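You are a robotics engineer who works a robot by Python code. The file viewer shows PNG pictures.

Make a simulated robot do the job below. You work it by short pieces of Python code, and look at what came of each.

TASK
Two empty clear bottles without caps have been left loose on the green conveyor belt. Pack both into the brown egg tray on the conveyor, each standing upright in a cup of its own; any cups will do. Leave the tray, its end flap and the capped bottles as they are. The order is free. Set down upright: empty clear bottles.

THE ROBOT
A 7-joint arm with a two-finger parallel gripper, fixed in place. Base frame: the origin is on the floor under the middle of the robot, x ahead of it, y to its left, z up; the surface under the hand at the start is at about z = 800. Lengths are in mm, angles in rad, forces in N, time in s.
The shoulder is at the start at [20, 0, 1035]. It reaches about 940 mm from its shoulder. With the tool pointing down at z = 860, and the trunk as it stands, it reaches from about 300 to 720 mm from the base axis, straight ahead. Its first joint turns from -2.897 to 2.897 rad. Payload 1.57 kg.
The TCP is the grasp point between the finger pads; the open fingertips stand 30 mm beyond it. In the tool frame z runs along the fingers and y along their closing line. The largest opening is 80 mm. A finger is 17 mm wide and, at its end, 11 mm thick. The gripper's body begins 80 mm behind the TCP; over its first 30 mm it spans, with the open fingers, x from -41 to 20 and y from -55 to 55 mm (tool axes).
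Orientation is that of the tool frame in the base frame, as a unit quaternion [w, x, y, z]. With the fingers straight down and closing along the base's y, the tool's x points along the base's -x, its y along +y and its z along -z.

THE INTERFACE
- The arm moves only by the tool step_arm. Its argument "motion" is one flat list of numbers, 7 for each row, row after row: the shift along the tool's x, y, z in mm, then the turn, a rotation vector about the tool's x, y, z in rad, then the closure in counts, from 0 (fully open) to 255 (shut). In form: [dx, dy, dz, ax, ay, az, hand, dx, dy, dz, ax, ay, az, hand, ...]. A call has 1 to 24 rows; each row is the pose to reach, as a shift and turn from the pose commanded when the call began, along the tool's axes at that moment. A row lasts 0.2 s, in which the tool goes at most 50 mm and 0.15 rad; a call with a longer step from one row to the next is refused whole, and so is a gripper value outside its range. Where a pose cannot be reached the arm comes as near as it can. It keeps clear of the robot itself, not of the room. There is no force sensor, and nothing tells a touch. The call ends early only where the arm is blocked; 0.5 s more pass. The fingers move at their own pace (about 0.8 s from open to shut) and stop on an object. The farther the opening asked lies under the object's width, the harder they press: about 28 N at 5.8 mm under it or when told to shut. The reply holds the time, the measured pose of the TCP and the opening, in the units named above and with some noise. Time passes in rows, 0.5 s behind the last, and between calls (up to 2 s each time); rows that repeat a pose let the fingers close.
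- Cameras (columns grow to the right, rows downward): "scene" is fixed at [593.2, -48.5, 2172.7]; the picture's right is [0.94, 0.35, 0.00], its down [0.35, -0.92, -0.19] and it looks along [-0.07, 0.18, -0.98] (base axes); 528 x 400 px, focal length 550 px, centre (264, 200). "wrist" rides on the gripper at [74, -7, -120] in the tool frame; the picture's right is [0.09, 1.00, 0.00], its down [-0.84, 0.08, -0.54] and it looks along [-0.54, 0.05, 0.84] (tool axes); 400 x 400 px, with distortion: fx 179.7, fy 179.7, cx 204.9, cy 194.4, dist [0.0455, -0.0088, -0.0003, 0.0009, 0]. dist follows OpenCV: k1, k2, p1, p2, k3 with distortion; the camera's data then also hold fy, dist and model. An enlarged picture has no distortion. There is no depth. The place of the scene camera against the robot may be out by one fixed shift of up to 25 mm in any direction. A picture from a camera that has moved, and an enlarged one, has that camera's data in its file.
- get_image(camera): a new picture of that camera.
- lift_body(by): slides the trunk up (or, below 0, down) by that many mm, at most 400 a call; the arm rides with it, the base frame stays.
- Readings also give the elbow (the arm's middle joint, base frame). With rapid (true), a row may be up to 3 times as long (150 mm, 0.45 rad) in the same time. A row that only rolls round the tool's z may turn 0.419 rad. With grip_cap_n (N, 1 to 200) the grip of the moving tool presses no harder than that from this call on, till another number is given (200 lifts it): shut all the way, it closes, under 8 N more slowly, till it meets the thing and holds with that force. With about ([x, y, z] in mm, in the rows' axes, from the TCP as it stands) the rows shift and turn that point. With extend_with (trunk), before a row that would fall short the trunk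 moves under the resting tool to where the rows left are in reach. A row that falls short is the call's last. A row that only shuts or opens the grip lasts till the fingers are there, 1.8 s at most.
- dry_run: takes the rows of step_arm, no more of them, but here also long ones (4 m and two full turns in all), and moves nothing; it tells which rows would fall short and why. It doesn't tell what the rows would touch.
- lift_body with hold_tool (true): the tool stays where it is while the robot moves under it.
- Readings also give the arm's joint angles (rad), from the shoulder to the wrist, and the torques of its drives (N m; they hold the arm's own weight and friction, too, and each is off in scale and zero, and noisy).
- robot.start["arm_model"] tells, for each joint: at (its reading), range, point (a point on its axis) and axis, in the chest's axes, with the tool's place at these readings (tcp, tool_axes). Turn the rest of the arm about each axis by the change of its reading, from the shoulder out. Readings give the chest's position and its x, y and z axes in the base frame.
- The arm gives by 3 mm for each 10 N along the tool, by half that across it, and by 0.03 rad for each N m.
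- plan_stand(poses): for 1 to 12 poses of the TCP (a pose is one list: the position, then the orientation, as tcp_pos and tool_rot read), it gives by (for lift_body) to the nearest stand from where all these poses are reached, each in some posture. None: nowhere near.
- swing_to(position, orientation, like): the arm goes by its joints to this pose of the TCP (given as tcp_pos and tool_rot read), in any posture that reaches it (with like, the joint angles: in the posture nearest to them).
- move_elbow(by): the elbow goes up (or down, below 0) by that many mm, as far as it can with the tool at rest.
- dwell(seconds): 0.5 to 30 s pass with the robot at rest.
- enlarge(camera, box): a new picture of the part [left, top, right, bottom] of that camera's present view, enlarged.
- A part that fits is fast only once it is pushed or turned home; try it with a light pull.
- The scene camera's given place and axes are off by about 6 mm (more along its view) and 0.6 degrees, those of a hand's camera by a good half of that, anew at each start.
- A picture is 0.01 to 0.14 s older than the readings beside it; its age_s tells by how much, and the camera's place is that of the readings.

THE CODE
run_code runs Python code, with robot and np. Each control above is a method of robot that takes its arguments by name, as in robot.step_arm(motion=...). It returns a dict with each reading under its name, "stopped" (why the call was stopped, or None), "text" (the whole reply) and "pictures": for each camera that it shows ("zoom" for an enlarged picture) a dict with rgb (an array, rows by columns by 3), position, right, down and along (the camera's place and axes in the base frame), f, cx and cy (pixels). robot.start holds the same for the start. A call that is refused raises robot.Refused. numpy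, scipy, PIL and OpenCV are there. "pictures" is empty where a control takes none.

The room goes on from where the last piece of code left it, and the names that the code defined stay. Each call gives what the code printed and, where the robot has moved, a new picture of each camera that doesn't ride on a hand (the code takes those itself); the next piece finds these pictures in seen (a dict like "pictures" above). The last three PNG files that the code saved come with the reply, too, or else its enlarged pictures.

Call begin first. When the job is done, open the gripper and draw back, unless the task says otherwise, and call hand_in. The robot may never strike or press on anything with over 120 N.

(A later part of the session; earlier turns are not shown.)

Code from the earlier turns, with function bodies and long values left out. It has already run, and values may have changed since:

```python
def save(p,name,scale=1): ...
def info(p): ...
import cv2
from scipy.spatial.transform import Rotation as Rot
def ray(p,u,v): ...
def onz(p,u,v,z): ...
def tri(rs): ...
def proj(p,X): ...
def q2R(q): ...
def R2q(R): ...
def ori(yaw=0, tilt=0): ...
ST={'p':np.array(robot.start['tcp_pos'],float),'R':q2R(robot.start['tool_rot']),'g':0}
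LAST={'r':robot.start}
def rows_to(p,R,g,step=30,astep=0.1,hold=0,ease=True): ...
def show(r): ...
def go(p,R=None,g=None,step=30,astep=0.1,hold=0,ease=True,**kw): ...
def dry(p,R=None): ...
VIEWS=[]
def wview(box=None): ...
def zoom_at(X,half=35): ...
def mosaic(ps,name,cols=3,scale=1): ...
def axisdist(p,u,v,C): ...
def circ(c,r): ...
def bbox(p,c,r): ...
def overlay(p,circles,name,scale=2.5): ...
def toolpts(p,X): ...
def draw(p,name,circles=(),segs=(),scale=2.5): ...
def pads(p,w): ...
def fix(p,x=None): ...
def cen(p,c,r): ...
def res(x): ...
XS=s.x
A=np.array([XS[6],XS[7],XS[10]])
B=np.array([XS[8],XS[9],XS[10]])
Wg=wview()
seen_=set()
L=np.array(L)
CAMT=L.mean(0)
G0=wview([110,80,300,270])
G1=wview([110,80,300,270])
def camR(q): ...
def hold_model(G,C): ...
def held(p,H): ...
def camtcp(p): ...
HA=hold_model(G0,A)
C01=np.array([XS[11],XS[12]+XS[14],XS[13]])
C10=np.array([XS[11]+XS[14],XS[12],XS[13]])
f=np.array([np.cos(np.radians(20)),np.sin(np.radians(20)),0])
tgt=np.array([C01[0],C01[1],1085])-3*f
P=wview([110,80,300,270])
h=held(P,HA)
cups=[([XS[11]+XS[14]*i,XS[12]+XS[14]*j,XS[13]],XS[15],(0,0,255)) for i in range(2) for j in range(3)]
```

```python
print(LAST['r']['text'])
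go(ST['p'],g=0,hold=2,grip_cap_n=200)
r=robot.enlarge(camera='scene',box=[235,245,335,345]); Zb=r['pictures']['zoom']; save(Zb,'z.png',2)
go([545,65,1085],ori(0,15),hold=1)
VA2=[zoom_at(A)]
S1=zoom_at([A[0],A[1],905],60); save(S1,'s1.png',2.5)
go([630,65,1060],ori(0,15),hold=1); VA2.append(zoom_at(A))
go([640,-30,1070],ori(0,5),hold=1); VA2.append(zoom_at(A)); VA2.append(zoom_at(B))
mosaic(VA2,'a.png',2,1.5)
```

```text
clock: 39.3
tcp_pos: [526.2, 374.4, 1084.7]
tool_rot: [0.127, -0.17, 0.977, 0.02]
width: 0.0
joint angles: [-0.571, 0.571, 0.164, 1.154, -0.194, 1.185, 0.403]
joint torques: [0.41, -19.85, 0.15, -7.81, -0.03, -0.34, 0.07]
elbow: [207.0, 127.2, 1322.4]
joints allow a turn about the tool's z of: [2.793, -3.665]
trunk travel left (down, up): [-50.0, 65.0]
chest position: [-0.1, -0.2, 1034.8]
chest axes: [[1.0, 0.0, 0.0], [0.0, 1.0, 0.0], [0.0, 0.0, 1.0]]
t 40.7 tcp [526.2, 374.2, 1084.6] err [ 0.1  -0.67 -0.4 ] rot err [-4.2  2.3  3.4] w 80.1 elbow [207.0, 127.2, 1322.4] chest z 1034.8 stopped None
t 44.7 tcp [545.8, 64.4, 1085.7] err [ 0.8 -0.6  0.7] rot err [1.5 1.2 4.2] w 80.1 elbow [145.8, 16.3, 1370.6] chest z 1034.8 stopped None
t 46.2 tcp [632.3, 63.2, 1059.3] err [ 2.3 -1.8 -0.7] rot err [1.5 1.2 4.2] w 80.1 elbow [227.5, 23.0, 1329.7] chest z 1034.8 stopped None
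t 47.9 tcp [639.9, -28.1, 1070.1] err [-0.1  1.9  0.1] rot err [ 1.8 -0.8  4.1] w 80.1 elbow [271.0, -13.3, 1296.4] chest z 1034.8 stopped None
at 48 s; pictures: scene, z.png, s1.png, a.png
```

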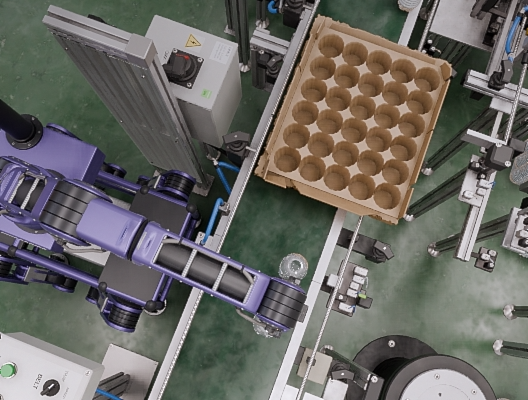

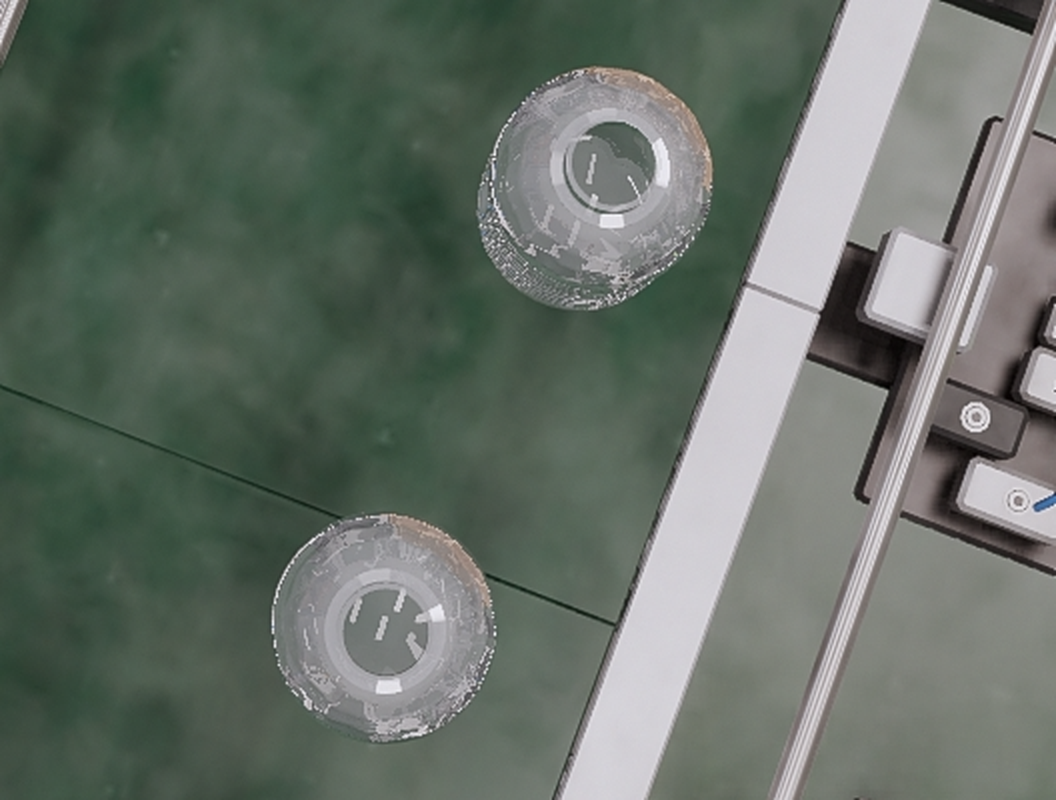

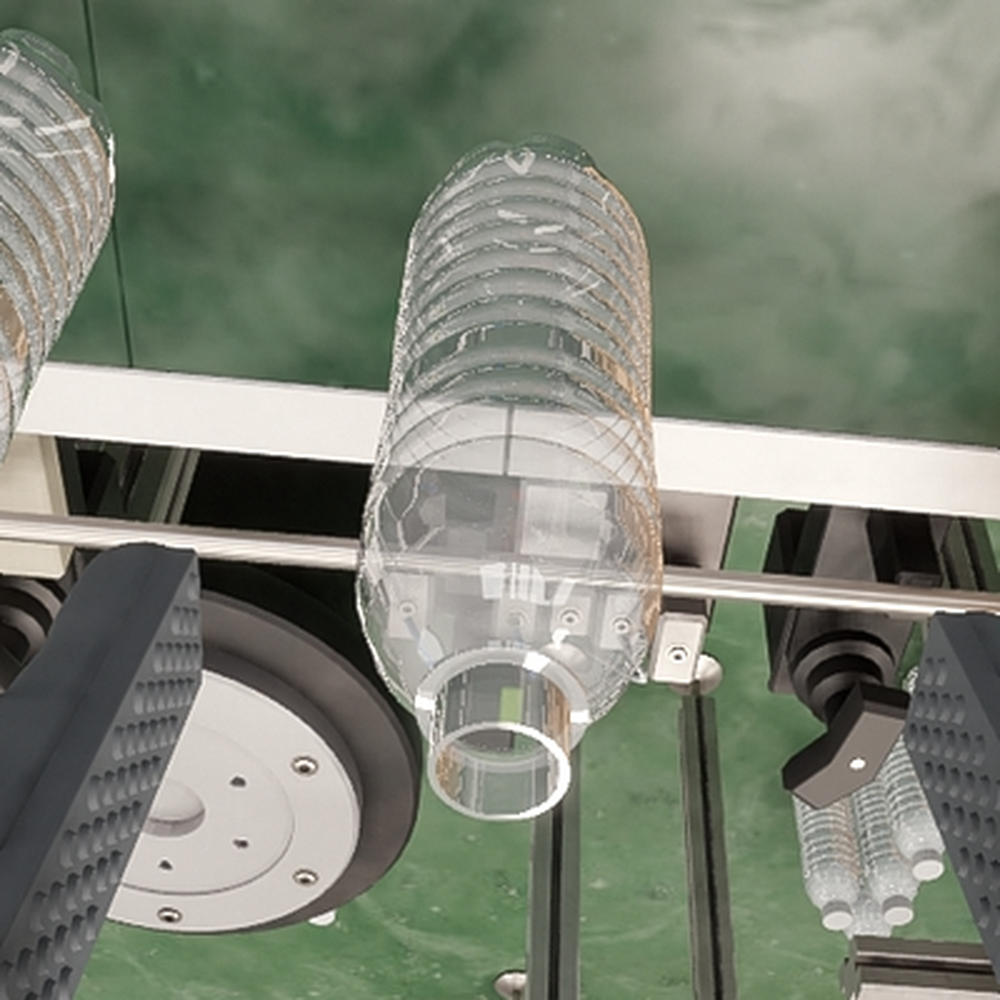

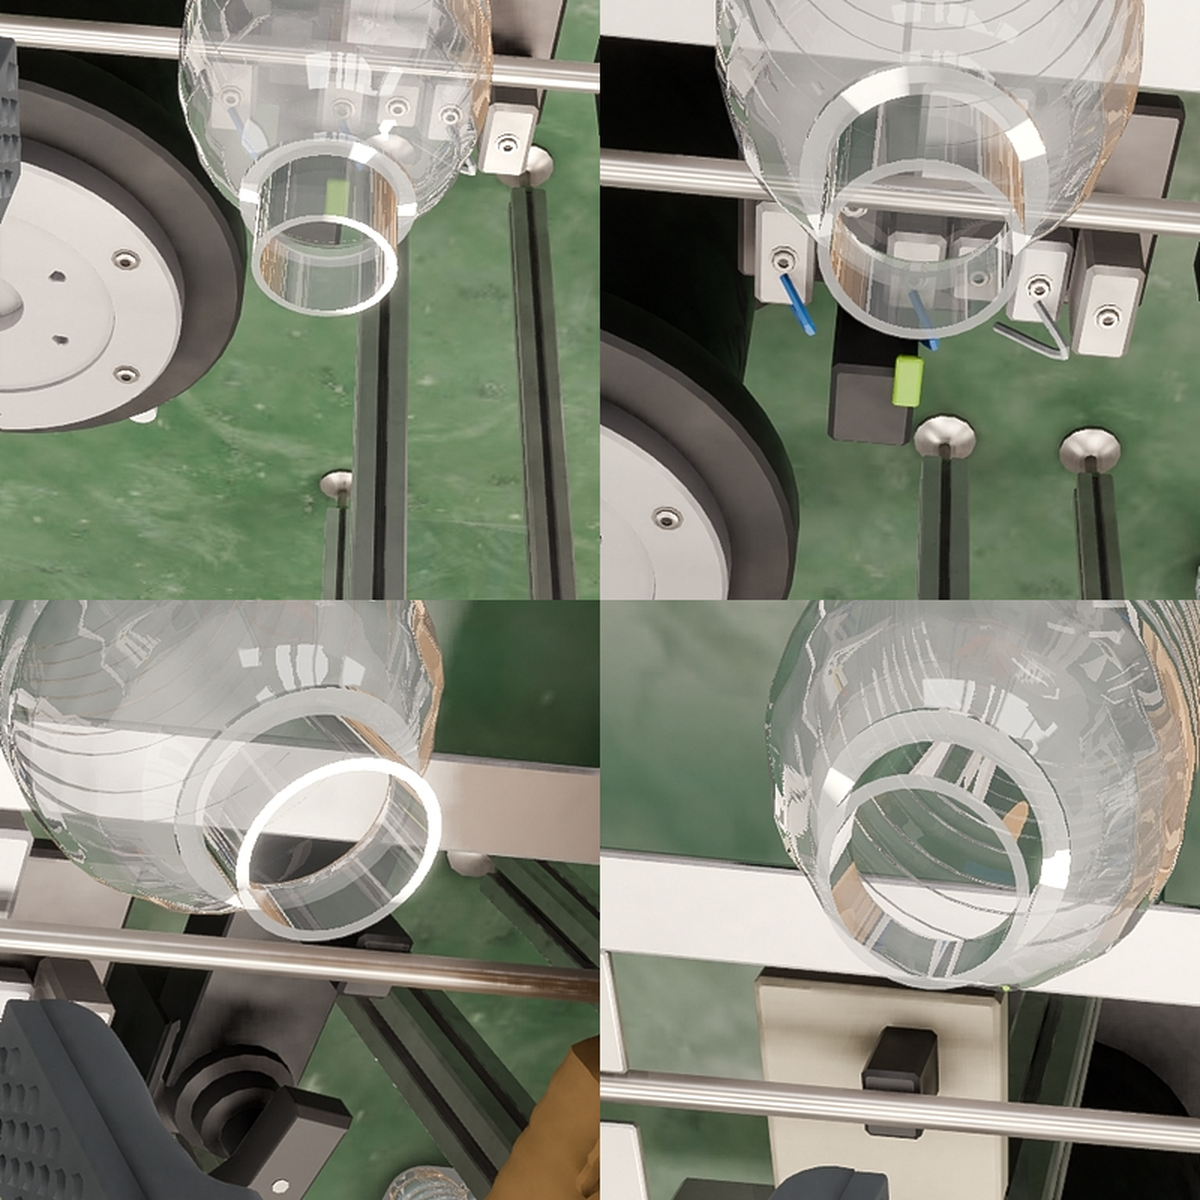

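```python
A2,e=tri([ray(fix(p),u/1.5,v/1.5) for p,(u,v) in zip(VA2[:3],[(324,265.5),(321,248),(338.5,249)])]); print(A2,np.round(e,2), onz(fix(VA2[3]),322.5/1.5,281.5/1.5,998.5))
A=np.array([A2[0],A2[1],998.5])
go([A[0]-3,A[1],1055],ori(0,15))
go([A[0]-3,A[1],985],step=20,hold=1)
P=wview([110,110,300,300]); draw(fix(P),'o1.png',[(A,12.6,(255,0,0)),([A[0],A[1],938],30.4,(0,0,255))],pads(P,80.2),2)
go([A[0]-3,A[1],932],step=15,hold=1)
P=wview([110,90,300,280]); draw(fix(P),'o2.png',[([A[0],A[1],938],30.4,(0,0,255)),([A[0],A[1],910],30.4,(0,0,255))],pads(P,80.2),2)
print(camtcp(P))
```

```text
[633.27  60.23 998.06] [0.48 0.61 0.16] [619.73 -73.95 998.5 ]
t 49.6 tcp [631.0, 60.8, 1055.0] err [0.73 0.57 0.  ] rot err [-0.5 -3.   4. ] w 80.1 elbow [226.0, 22.1, 1329.9] chest z 1034.8 stopped None
t 51.3 tcp [630.9, 59.2, 984.6] err [ 0.63 -1.03 -0.4 ] rot err [ 1.5 -1.1  4.2] w 80.1 elbow [242.1, 24.0, 1320.4] chest z 1034.8 stopped None
t 53.2 tcp [630.7, 60.4, 933.0] err [0.43 0.17 1.  ] rot err [ 1.5 -1.1  4.2] w 80.1 elbow [260.6, 23.8, 1303.0] chest z 1034.8 stopped None
[630.93  61.8  931.97]
at 53 s; pictures: scene, o1.png, o2.png
```

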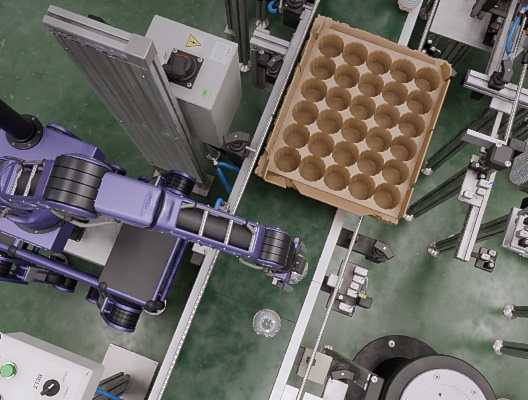

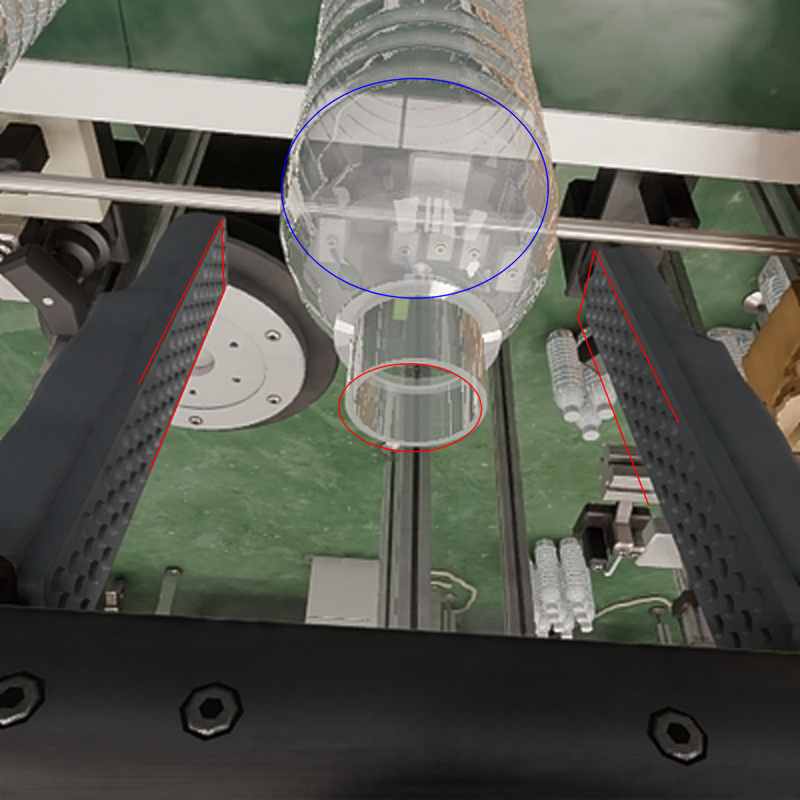

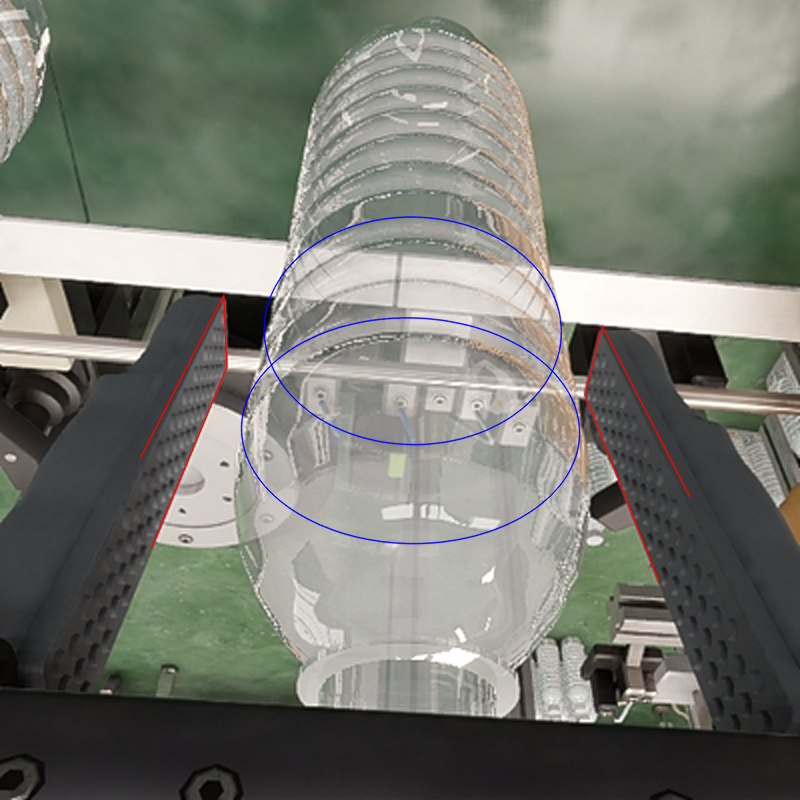

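```python
go(ST['p'],g=35,hold=1,grip_cap_n=15)
go(ST['p'],g=255,hold=4,grip_cap_n=15)
BOX=[110,80,300,270]
G0=wview(BOX); Gs=[G0]; w0=LAST['r']['width']
def held_ok(): return abs(LAST['r']['width']-w0)<1.0
go(ST['p']+[0,0,10],step=5,hold=1); Gs.append(wview(BOX))
r=robot.dwell(seconds=4); LAST['r']=r; show(r); Gs.append(wview(BOX))
for dz in (15,15,15):
    if not held_ok(): print('LOST'); break
    go(ST['p']+[0,0,dz],step=8,hold=1); Gs.append(wview(BOX))
mosaic(Gs,'g.png',3,1)
```

```text
t 54.7 tcp [630.7, 60.5, 932.8] err [0.43 0.27 0.8 ] rot err [ 1.5 -1.1  4.2] w 69.0 elbow [260.6, 23.8, 1303.0] chest z 1034.8 stopped None
t 56.3 tcp [630.7, 60.5, 932.9] err [0.43 0.27 0.9 ] rot err [ 1.5 -1.1  4.2] w 56.3 elbow [260.6, 23.8, 1303.0] chest z 1034.8 stopped None
t 57.6 tcp [631.6, 58.6, 942.9] err [ 1.33 -1.63  0.9 ] rot err [ 1.5 -1.1  4.2] w 55.9 elbow [254.5, 25.2, 1305.5] chest z 1034.8 stopped None
t 61.6 tcp [631.6, 58.6, 942.7] err [ 1.33 -1.63  0.7 ] rot err [ 1.5 -1.1  4.2] w 55.9 elbow [253.9, 27.0, 1305.3] chest z 1034.8 stopped None
t 62.6 tcp [632.1, 59.8, 957.2] err [ 1.83 -0.43  0.2 ] rot err [ 1.5 -1.1  4.2] w 55.9 elbow [254.7, 23.6, 1314.6] chest z 1034.8 stopped None
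t 63.7 tcp [630.8, 59.3, 973.0] err [ 0.53 -0.93  1.  ] rot err [ 1.5 -1.1  4.2] w 55.9 elbow [247.6, 24.9, 1316.0] chest z 1034.8 stopped None
t 64.8 tcp [631.0, 61.7, 987.4] err [0.73 1.47 0.4 ] rot err [ 1.5 -1.1  4.2] w 55.9 elbow [243.0, 24.6, 1318.7] chest z 1034.8 stopped None
at 65 s; pictures: scene, g.png
```

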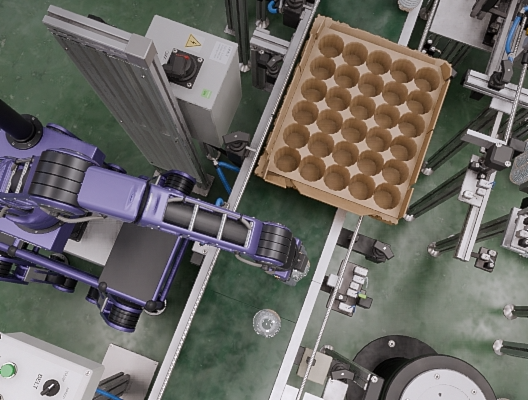

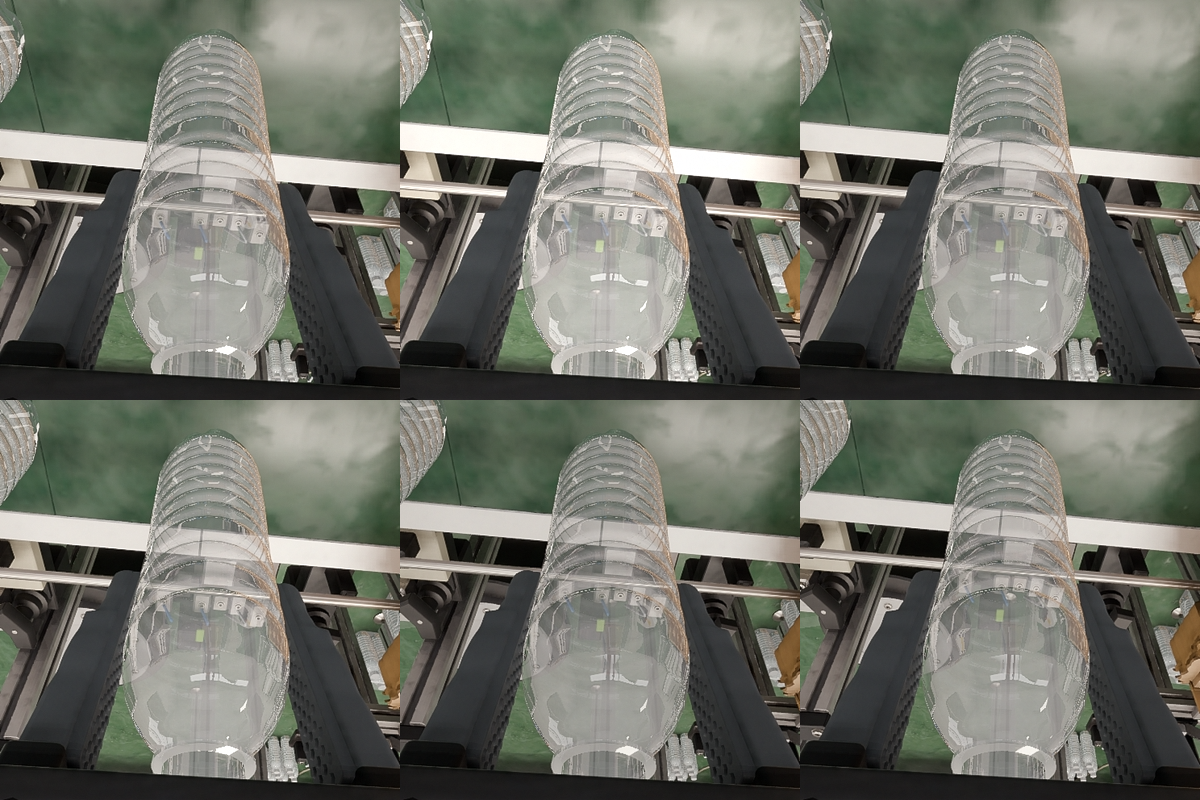

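```python
w0=55.9; HA=hold_model(G0,A); Gs=[]
def stage(p,R=None,step=15,**kw):
    if not held_ok(): raise RuntimeError('grip changed %s'%LAST['r']['width'])
    go(p,R,step=step,astep=0.05,hold=1,**kw); Gs.append(wview(BOX))
try:
    stage([630,60,1015],step=10); stage([625,62,1045],step=10); stage([615,70,1075],step=10)
    stage([570,170,1078],ori(10,15),step=20)
    tgt=np.array([C01[0],C01[1],1078])-3*f
    stage(tgt,ori(20,15),step=20)
    stage([tgt[0],tgt[1],1015])
    P=wview([130,60,290,220]); h=held(P,HA); print(h,camtcp(P))
    draw(fix(P),'o.png',cups+[(h[0]+[0,0,28],30.3,(255,0,0))])
finally:
    mosaic(Gs,'g.png',3,1)
```

```text
t 66.2 tcp [630.8, 61.9, 1014.7] err [ 0.8  1.9 -0.3] rot err [ 1.5 -1.1  4.2] w 55.9 elbow [235.2, 23.2, 1323.1] chest z 1034.8 stopped None
t 67.8 tcp [626.6, 62.0, 1046.0] err [1.6 0.  1. ] rot err [-0.5 -1.1  4. ] w 55.9 elbow [224.5, 22.6, 1332.6] chest z 1034.8 stopped None
t 69.5 tcp [616.2, 70.0, 1074.4] err [ 1.2  0.  -0.6] rot err [-0.5 -1.1  4. ] w 55.9 elbow [212.2, 24.4, 1339.8] chest z 1034.8 stopped None
t 72.0 tcp [570.7, 169.8, 1078.9] err [ 0.7 -0.2  0.9] rot err [ 1.  -2.   3.4] w 55.9 elbow [187.2, 45.6, 1357.7] chest z 1034.8 stopped None
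t 75.9 tcp [525.6, 374.6, 1078.1] err [-0.5  -0.27  0.1 ] rot err [0.  1.  3.8] w 55.9 elbow [204.5, 126.6, 1320.3] chest z 1034.8 stopped None
t 77.9 tcp [527.2, 374.9, 1014.9] err [ 1.1   0.03 -0.1 ] rot err [0.  1.  3.8] w 55.9 elbow [210.2, 132.6, 1313.2] chest z 1034.8 stopped None
[array([527.87, 375.29, 881.76]), array([ 528.64,  375.63, 1081.76])] [ 526.04  375.85 1015.36]
at 78 s; pictures: scene, o.png, g.png
```

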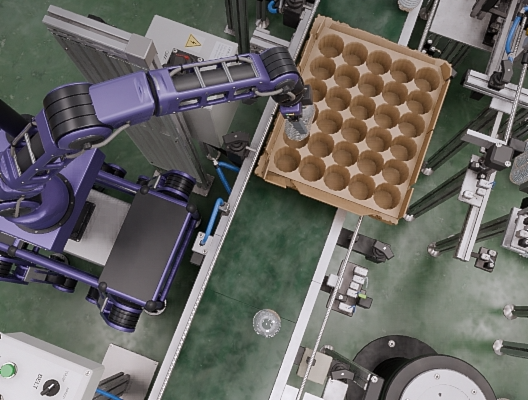

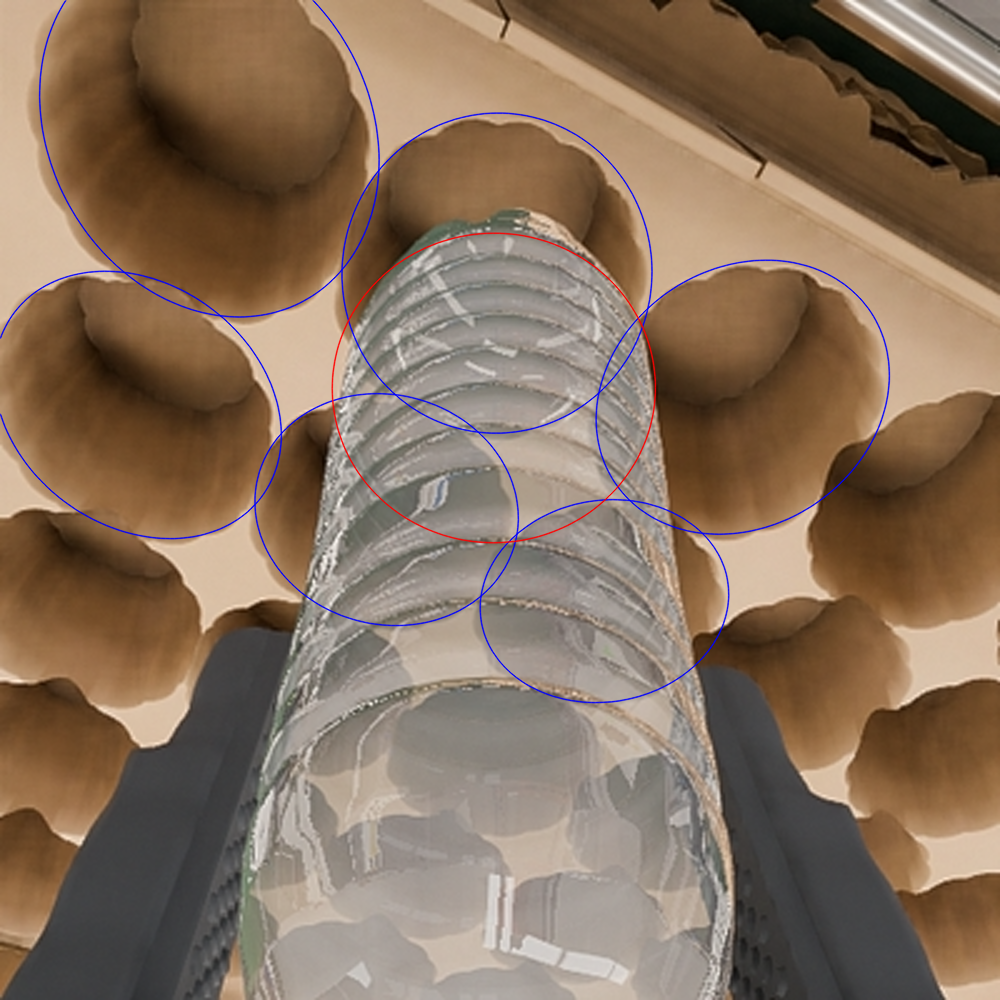

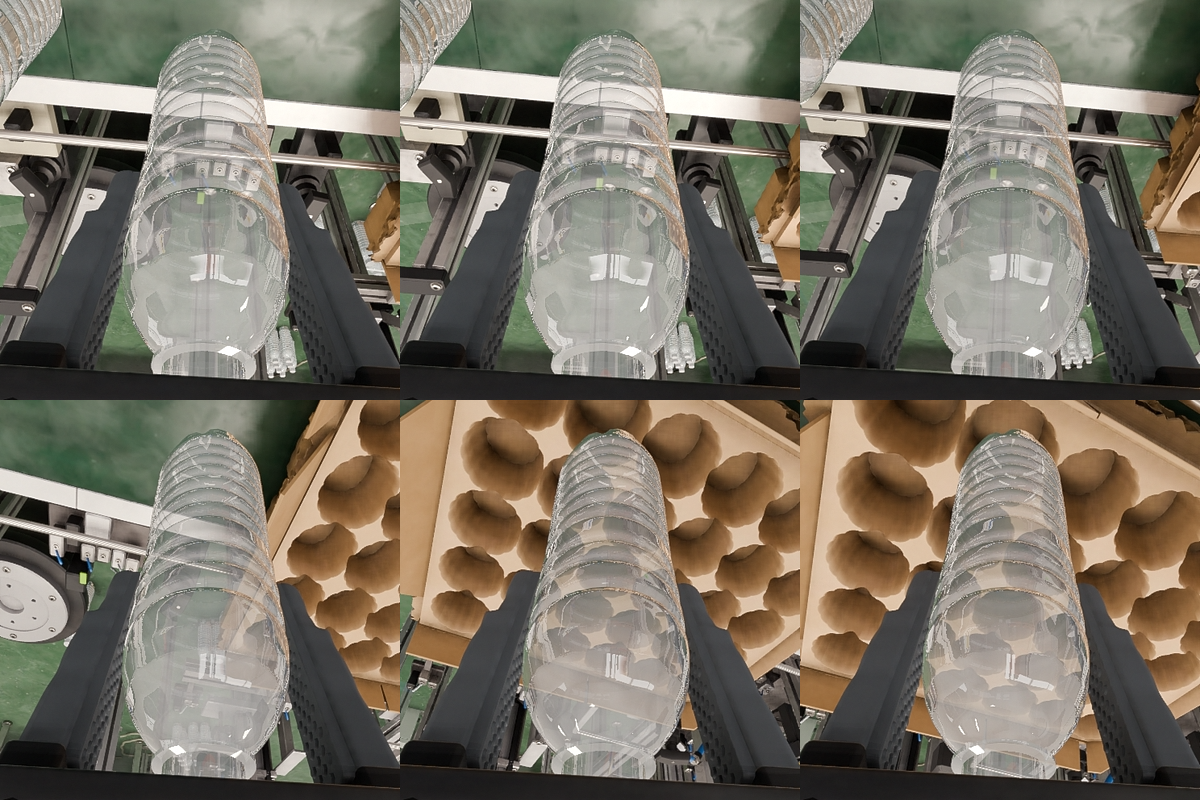

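```python
from scipy.ndimage import map_coordinates, gaussian_filter
def cupfit(p,H=None):
    q=fix(p); g=gaussian_filter(p['rgb'][...,2].astype(float),0.8)
    mask=np.ones(g.shape,np.uint8)
    if H is not None:
        h=held(p,H); pts=np.vstack([proj(q,circ(h[0]+(h[1]-h[0])*a,33)) for a in (0.02,0.3,0.7)])
        cv2.fillConvexPoly(mask,cv2.convexHull(pts.astype(np.int32)),0)
    ang=np.radians([a for a in range(0,360,3) if 20<a%90<70]); u=np.stack([np.cos(ang),np.sin(ang),0*ang],1)
    Cs=np.array([[XS[11]+XS[14]*i,XS[12]+XS[14]*j,XS[13]] for i in range(3) for j in range(3)])
    X=(Cs[:,None,:]+33.3*u[None]).reshape(-1,3); U=np.tile(u,(len(Cs),1))
    uv=proj(q,X); ok=(uv>12).all(1)&(uv<388).all(1); ok[ok]=mask[uv[ok,1].astype(int),uv[ok,0].astype(int)]>0
    X=X[ok];U=U[ok]; best=(-1e9,)
    for dx in np.arange(-6,6.1,.33):
        for dy in np.arange(-6,6.1,.33):
            a=proj(q,X+[dx,dy,0]+U*1.2); b=proj(q,X+[dx,dy,0]-U*1.2)
            sc=np.mean(map_coordinates(g,a.T[::-1],order=1)-map_coordinates(g,b.T[::-1],order=1))
            if sc>best[0]: best=(sc,dx,dy)
    return np.array([best[1],best[2],0])
def check(C,H,name='o.png'):
    P=wview([115,60,305,250]); h=held(P,H); d=cupfit(P,H)
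    off=(C+d-h[0])[:2]
    print('base',h[0],'top',h[1],'cup shift',d,'need',off,'torq',LAST['r']['joint torques'])
    draw(fix(P),name,[(np.array(c)+d,33.3,col) for c,r,col in cups]+[(h[0]+[0,0,28],30.3,(255,0,0))])
    return off,P
off,P=check(C01,HA)
stage([ST['p'][0]+off[0],ST['p'][1]+off[1],992],step=8)
off,P=check(C01,HA,'o1.png')
stage([ST['p'][0]+0.6*off[0],ST['p'][1]+0.6*off[1],970],step=8)
off,P=check(C01,HA,'o2.png')
```

```text
base [527.87 375.29 881.76] top [ 528.64  375.63 1081.76] cup shift [ 1.26 -1.38  0.  ] need [ 2.31 -0.78] torq [-0.06, -19.92, 0.17, -8.25, 0.02, -0.17, 0.0]
t 79.1 tcp [529.8, 374.6, 991.5] err [ 1.39  0.51 -0.5 ] rot err [-0.3  2.9  3.9] w 55.9 elbow [218.7, 135.4, 1307.0] chest z 1034.8 stopped None
base [530.59 373.12 858.7 ] top [ 531.22  373.59 1058.7 ] cup shift [ 1.92 -3.36  0.  ] need [ 0.25 -0.58] torq [-0.16, -20.54, 0.1, -7.29, 0.05, -0.37, -0.02]
t 80.5 tcp [530.5, 373.9, 970.4] err [1.94 0.16 0.4 ] rot err [-0.3  2.9  3.9] w 55.9 elbow [223.0, 138.5, 1301.9] chest z 1034.8 stopped None
base [530.96 373.62 836.64] top [ 531.61  373.84 1036.64] cup shift [ 1.92 -1.71  0.  ] need [-0.12  0.56] torq [-0.11, -19.99, 0.28, -7.68, -0.02, -0.25, 0.07]
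at 80 s; pictures: scene, o.png, o1.png, o2.png
```

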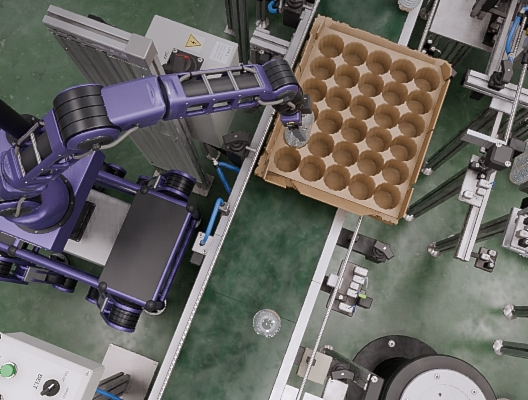

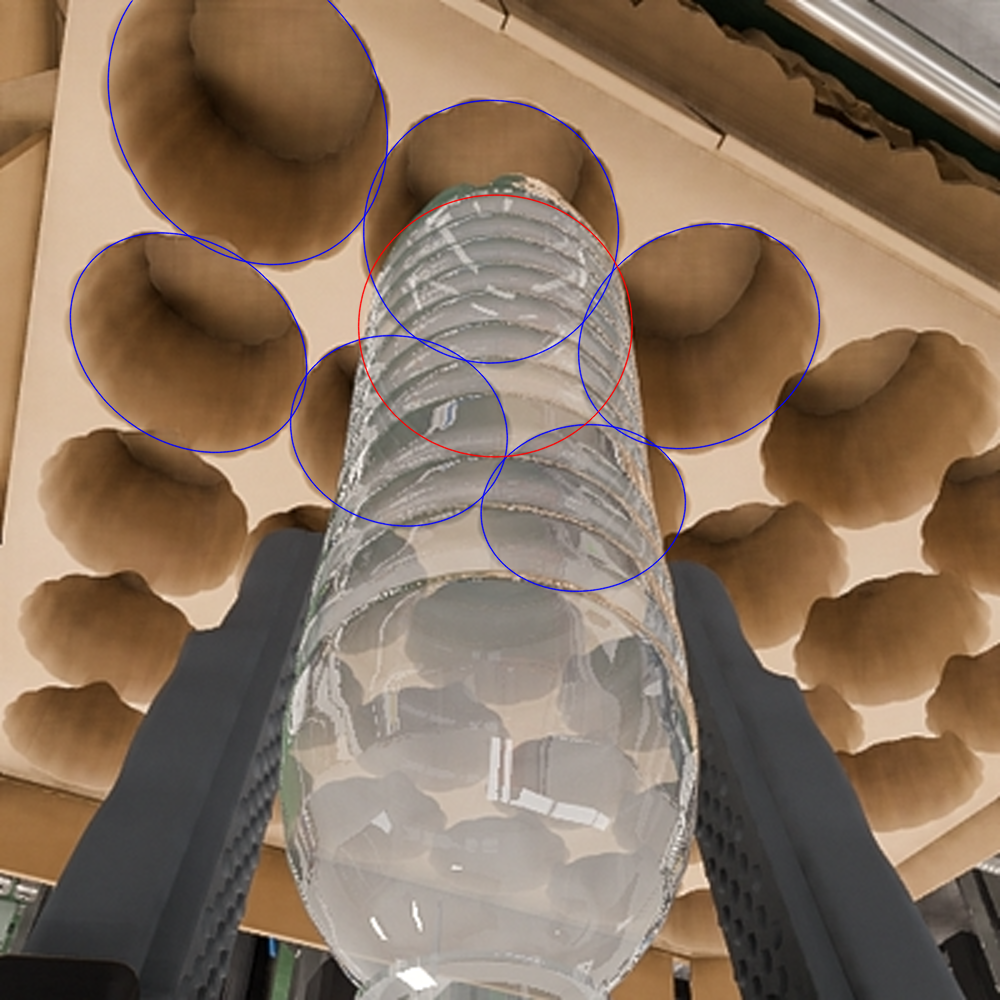

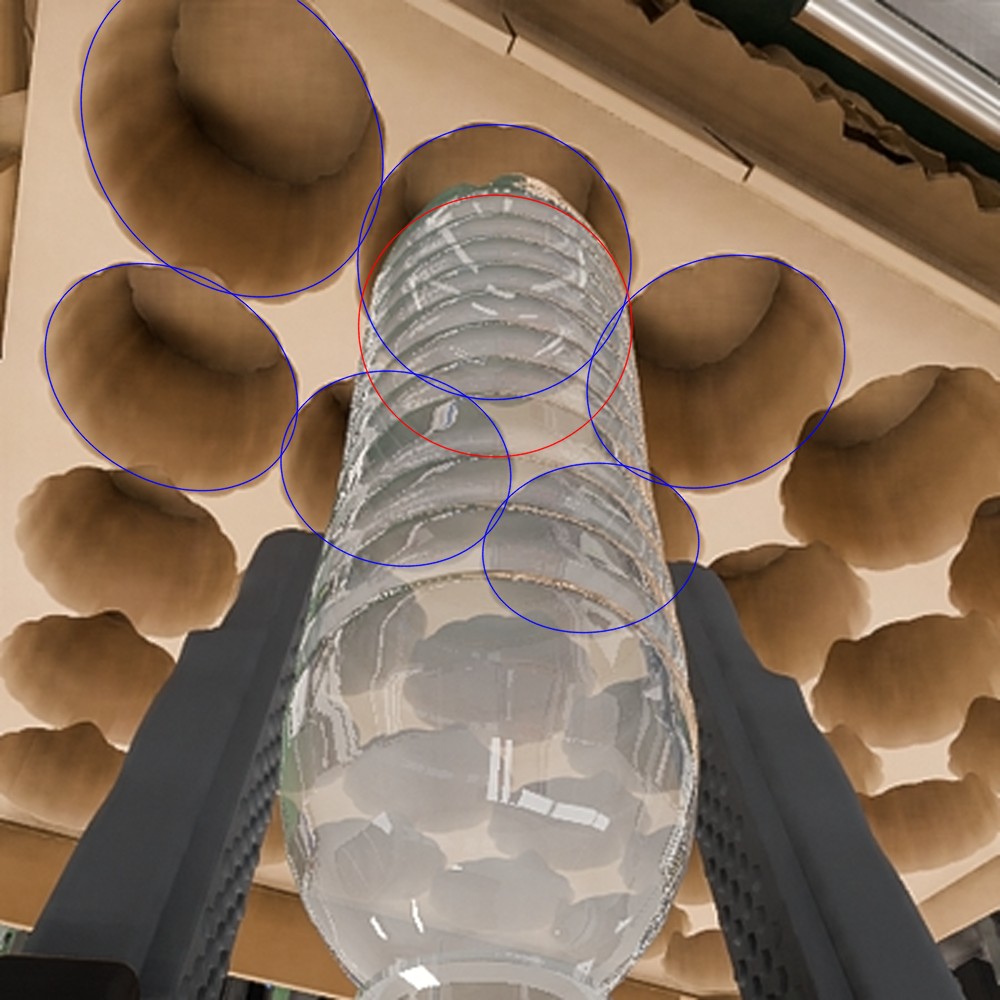

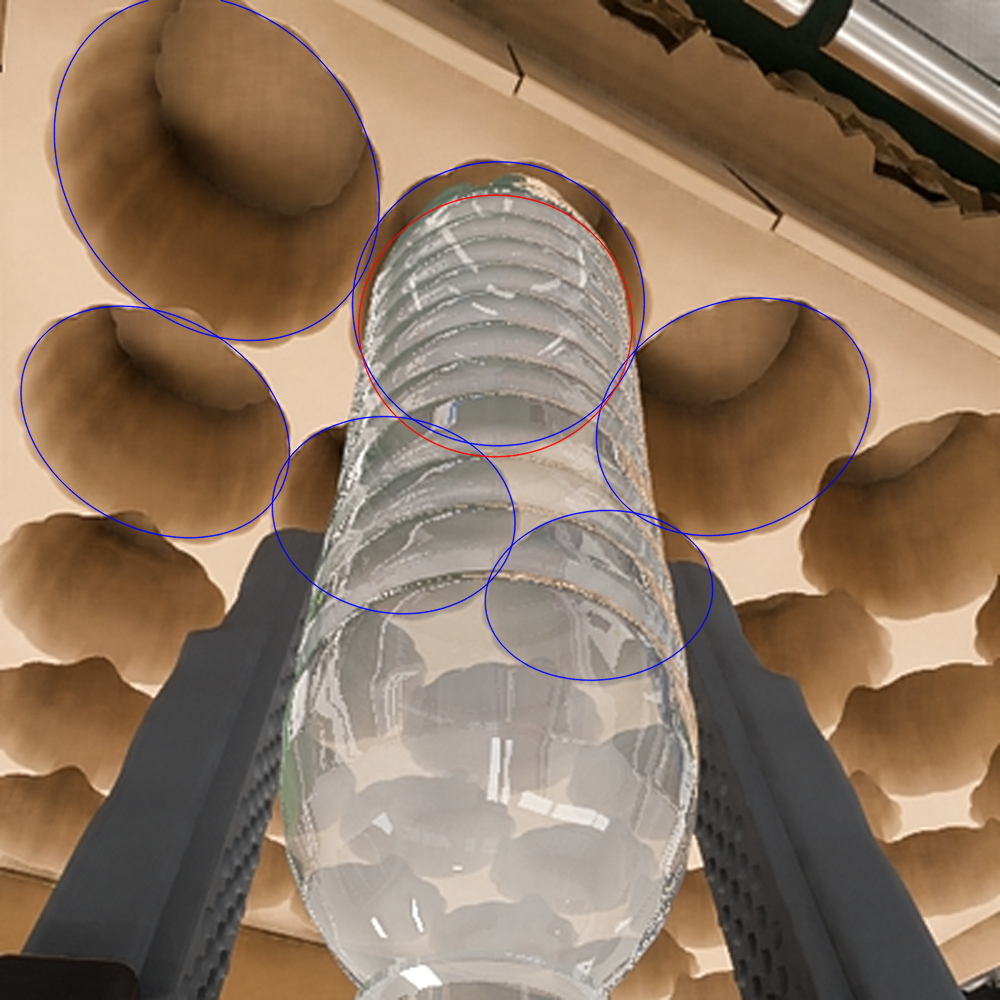

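```python
def lower(zs,H,xy):
    out=[]
    for z in zs:
        go([xy[0],xy[1],z],step=5,hold=1); P=wview(BOX); out.append(P); t=LAST['r']['joint torques']
        print('   base',held(P,H)[0],'torq',t)
        if t[1]>lower.ref+3.0 or not held_ok(): print('contact'); break
    return out
lower.ref=-20.0
xy=ST['p'][:2]+[0,0.2]
Ls=lower([958,951,946,942,939,936],HA,xy)
mosaic(Ls,'g.png',3,1)
```

```text
t 81.8 tcp [529.4, 374.5, 956.9] err [ 0.84  0.56 -1.1 ] rot err [-0.3  2.9  3.9] w 55.8 elbow [226.0, 140.4, 1298.3] chest z 1034.8 stopped None
   base [530.66 373.13 824.74] torq [0.1, -19.74, 0.04, -7.89, -0.08, -0.39, 0.11]
t 82.9 tcp [528.3, 373.7, 951.0] err [-0.26 -0.24  0.  ] rot err [-0.3  2.9  3.9] w 55.8 elbow [224.1, 140.3, 1298.8] chest z 1034.8 stopped None
   base [530.08 373.99 817.78] torq [-0.18, -19.77, 0.1, -7.37, -0.06, -0.32, 0.06]
t 83.5 tcp [529.9, 374.8, 946.5] err [1.34 0.86 0.5 ] rot err [0.  1.  3.8] w 55.8 elbow [227.3, 144.3, 1297.5] chest z 1034.8 stopped None
   base [530.45 374.33 813.34] torq [0.36, -20.23, -0.24, -7.61, 0.07, -0.28, 0.04]
t 84.1 tcp [528.4, 373.8, 941.5] err [-0.16 -0.14 -0.5 ] rot err [-0.3  2.9  3.9] w 55.8 elbow [227.6, 143.3, 1291.8] chest z 1034.8 stopped None
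   base [531.42 373.87 807.96] torq [-0.45, -20.45, 0.15, -6.94, 0.04, -0.38, 0.05]
t 84.8 tcp [528.7, 374.0, 938.0] err [ 0.14  0.06 -1.  ] rot err [-0.3  2.9  3.9] w 55.8 elbow [229.3, 142.3, 1293.8] chest z 1034.8 stopped None
   base [529.83 373.86 805.42] torq [-0.08, -21.12, 0.1, -7.68, -0.04, -0.35, 0.05]
t 85.3 tcp [528.5, 373.9, 937.5] err [-0.06 -0.04  1.5 ] rot err [0.  1.  3.8] w 55.8 elbow [229.3, 142.3, 1293.8] chest z 1034.9 stopped None
   base [531.21 374.01 804.38] torq [0.29, -18.79, -0.04, -6.43, 0.01, -0.41, 0.05]
at 85 s; pictures: scene, g.png
```

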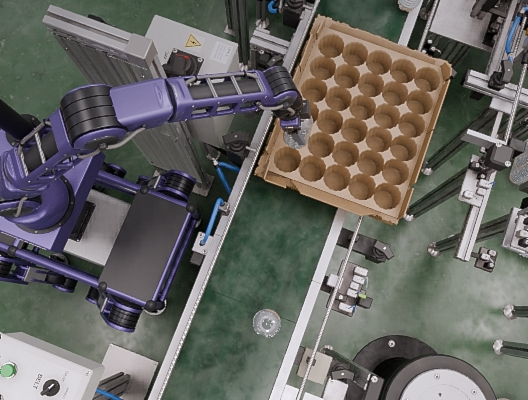

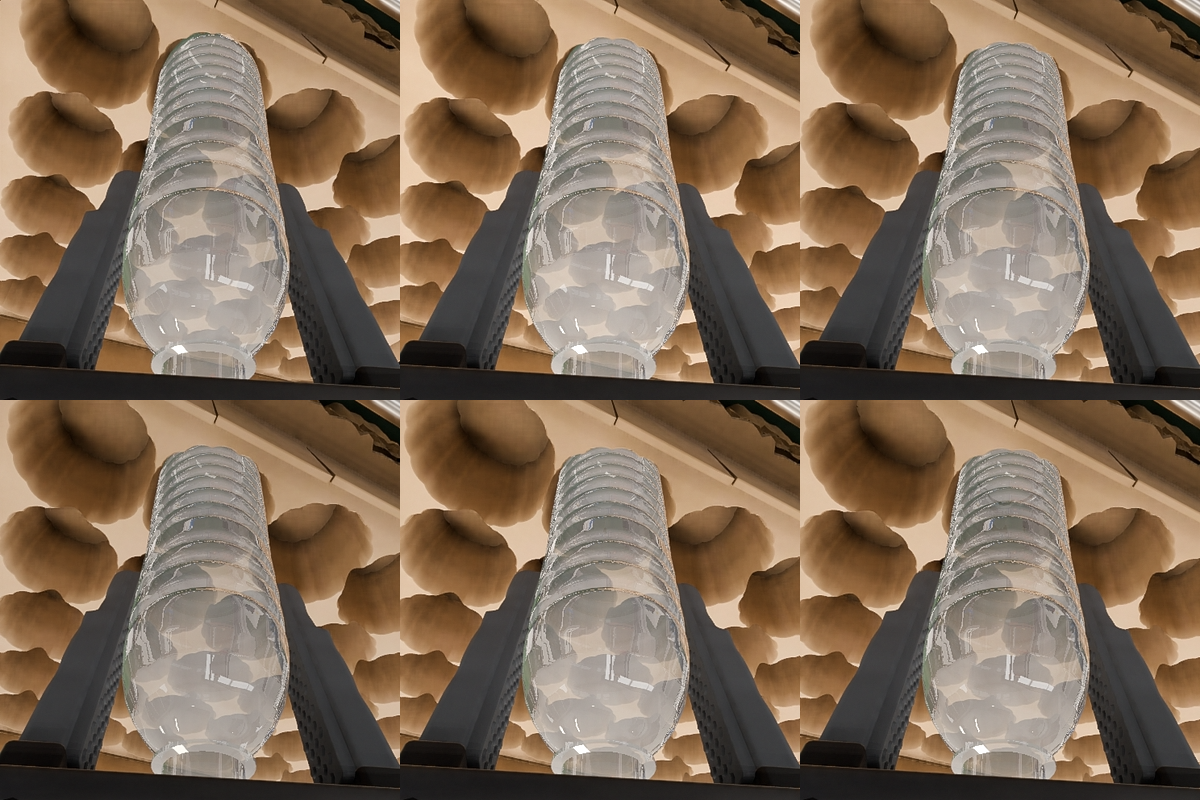

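```python
Ls=lower([934.5],HA,xy)
t=LAST['r']['joint torques']
if LAST['r']['tcp_pos'][2]>936.0 or t[1]>-18.5:
    go([xy[0],xy[1],936.5],step=5,hold=1)
    go(ST['p'],g=50,hold=2)
    Ls.append(wview(BOX))
    go(ST['p'],g=0,hold=2)
    Ls.append(wview(BOX))
    go([xy[0],xy[1],985],step=12,hold=0); Ls.append(wview(BOX))
    go([xy[0],xy[1],1070],step=20,hold=1); Ls.append(wview(BOX))
    P=zoom_at([C01[0],C01[1],930],65)
    draw(fix(P),'o.png',[([530.7,374.1,1004.5],12.6,(255,0,0)),([530.7,374.1,855],33.3,(0,0,255))])
mosaic(Ls,'g.png',3,1)
```

```text
t 85.8 tcp [529.7, 374.6, 936.8] err [1.14 0.66 2.3 ] rot err [ 0.4 -1.   3.8] w 55.8 elbow [229.3, 142.3, 1293.8] chest z 1034.9 stopped None
   base [531.16 373.99 804.36] torq [0.33, -17.4, -0.45, -5.72, 0.07, -0.19, -0.02]
t 86.3 tcp [529.6, 374.5, 936.8] err [1.04 0.56 0.3 ] rot err [ 0.4 -1.   3.8] w 55.7 elbow [228.9, 144.5, 1295.1] chest z 1034.7 stopped None
t 87.3 tcp [529.1, 374.5, 936.9] err [0.54 0.56 0.4 ] rot err [ 0.4 -1.   3.8] w 64.6 elbow [228.7, 143.6, 1291.5] chest z 1034.8 stopped None
t 88.3 tcp [529.1, 374.5, 937.0] err [0.54 0.56 0.5 ] rot err [ 0.4 -1.   3.8] w 79.7 elbow [228.7, 143.6, 1291.5] chest z 1034.8 stopped None
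t 90.3 tcp [529.5, 373.9, 984.9] err [ 0.94 -0.04 -0.1 ] rot err [ 0.4 -1.   3.8] w 79.7 elbow [216.7, 137.2, 1306.6] chest z 1034.8 stopped None
t 92.3 tcp [528.3, 374.6, 1070.3] err [-0.26  0.66  0.3 ] rot err [ 0.4 -1.   3.8] w 79.7 elbow [204.8, 128.4, 1314.6] chest z 1034.8 stopped None
at 92 s; pictures: scene, o.png, g.png
```

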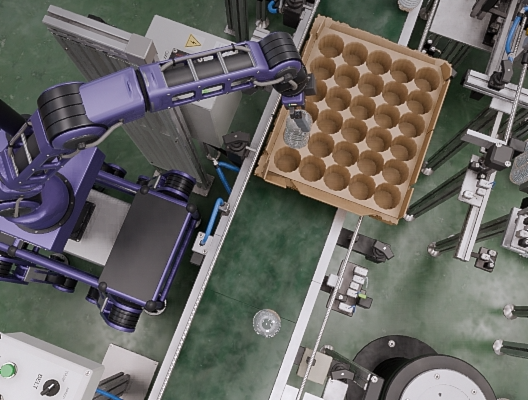

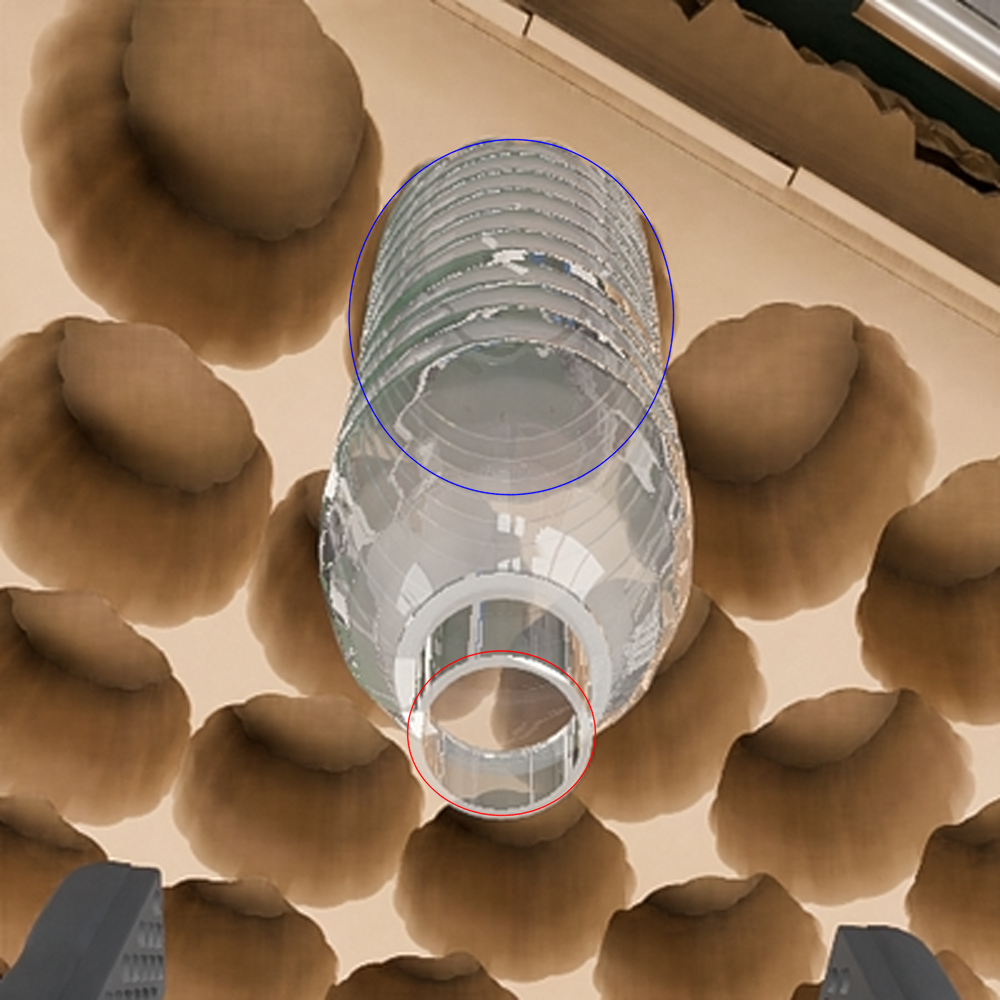

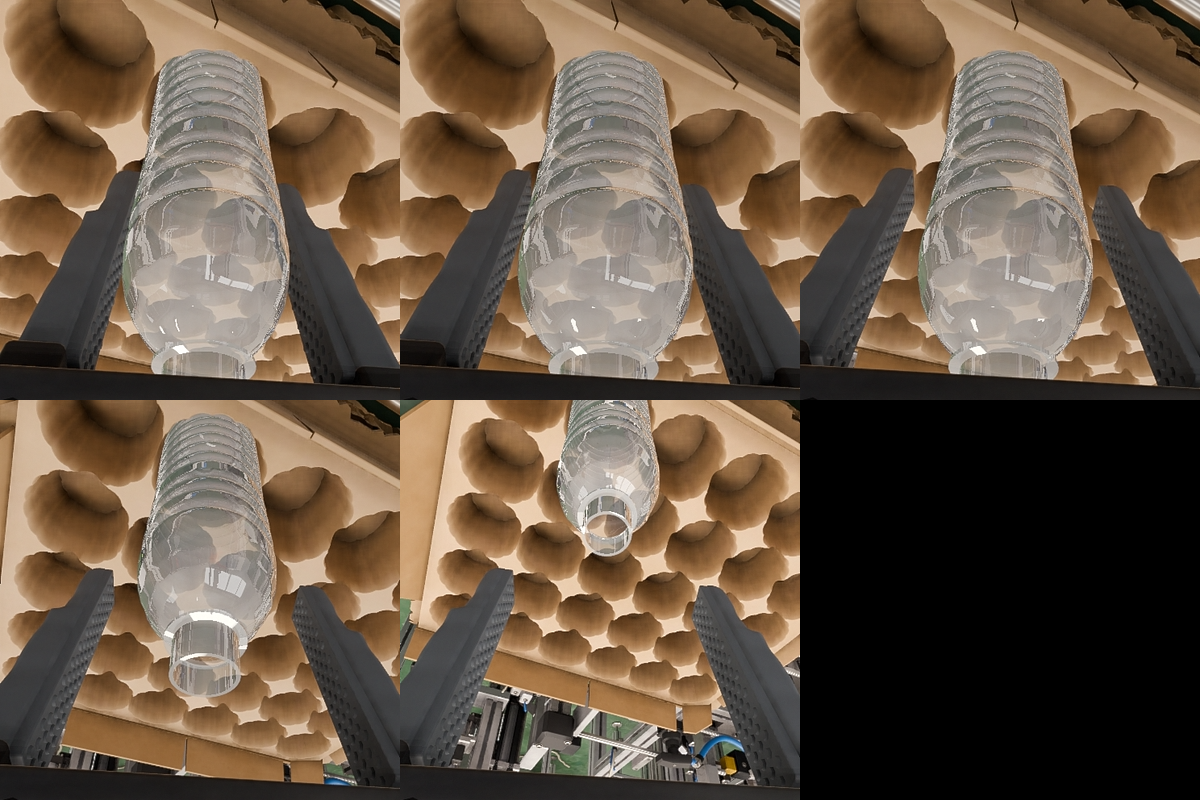

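```python
go([560,200,1085],ori(8,15))
go([B[0]-3,B[1],1060],ori(0,15),hold=1)
P=zoom_at([B[0],B[1],985],55); draw(fix(P),'o0.png',[(B,12.6,(255,0,0)),([B[0],B[1],938],30.4,(0,0,255))],pads(P,80.2),2)
dry([592,309,1078],ori(-5,15))
go([B[0]-3,B[1],985],step=20,hold=1)
P=wview([110,110,300,300]); draw(fix(P),'o1.png',[(B,12.6,(255,0,0)),([B[0],B[1],938],30.4,(0,0,255))],pads(P,80.2),2)
go([B[0]-3,B[1],934],step=15,hold=1)
P=wview([110,90,300,280]); draw(fix(P),'o2.png',[([B[0],B[1],938],30.4,(0,0,255)),([B[0],B[1],910],30.4,(0,0,255))],pads(P,80.2),2)
```

```text
t 94.7 tcp [560.1, 199.1, 1085.0] err [ 0.1 -0.9  0. ] rot err [-0.3 -1.6  1.6] w 79.7 elbow [181.7, 56.9, 1353.8] chest z 1034.8 stopped None
t 98.2 tcp [620.4, -73.7, 1061.5] err [ 2.59 -0.36  1.5 ] rot err [3.7 3.2 2.5] w 79.7 elbow [219.9, -24.9, 1334.0] chest z 1034.8 stopped None
every row is in reach
t 99.9 tcp [619.8, -72.7, 985.1] err [1.99 0.64 0.1 ] rot err [2.  3.2 0.3] w 79.7 elbow [233.6, -26.1, 1324.5] chest z 1034.8 stopped None
t 101.6 tcp [618.7, -73.3, 933.9] err [ 0.89  0.04 -0.1 ] rot err [2.  3.2 0.3] w 79.7 elbow [252.9, -28.3, 1312.0] chest z 1034.8 stopped None
at 102 s; pictures: scene, o0.png, o1.png, o2.png
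```

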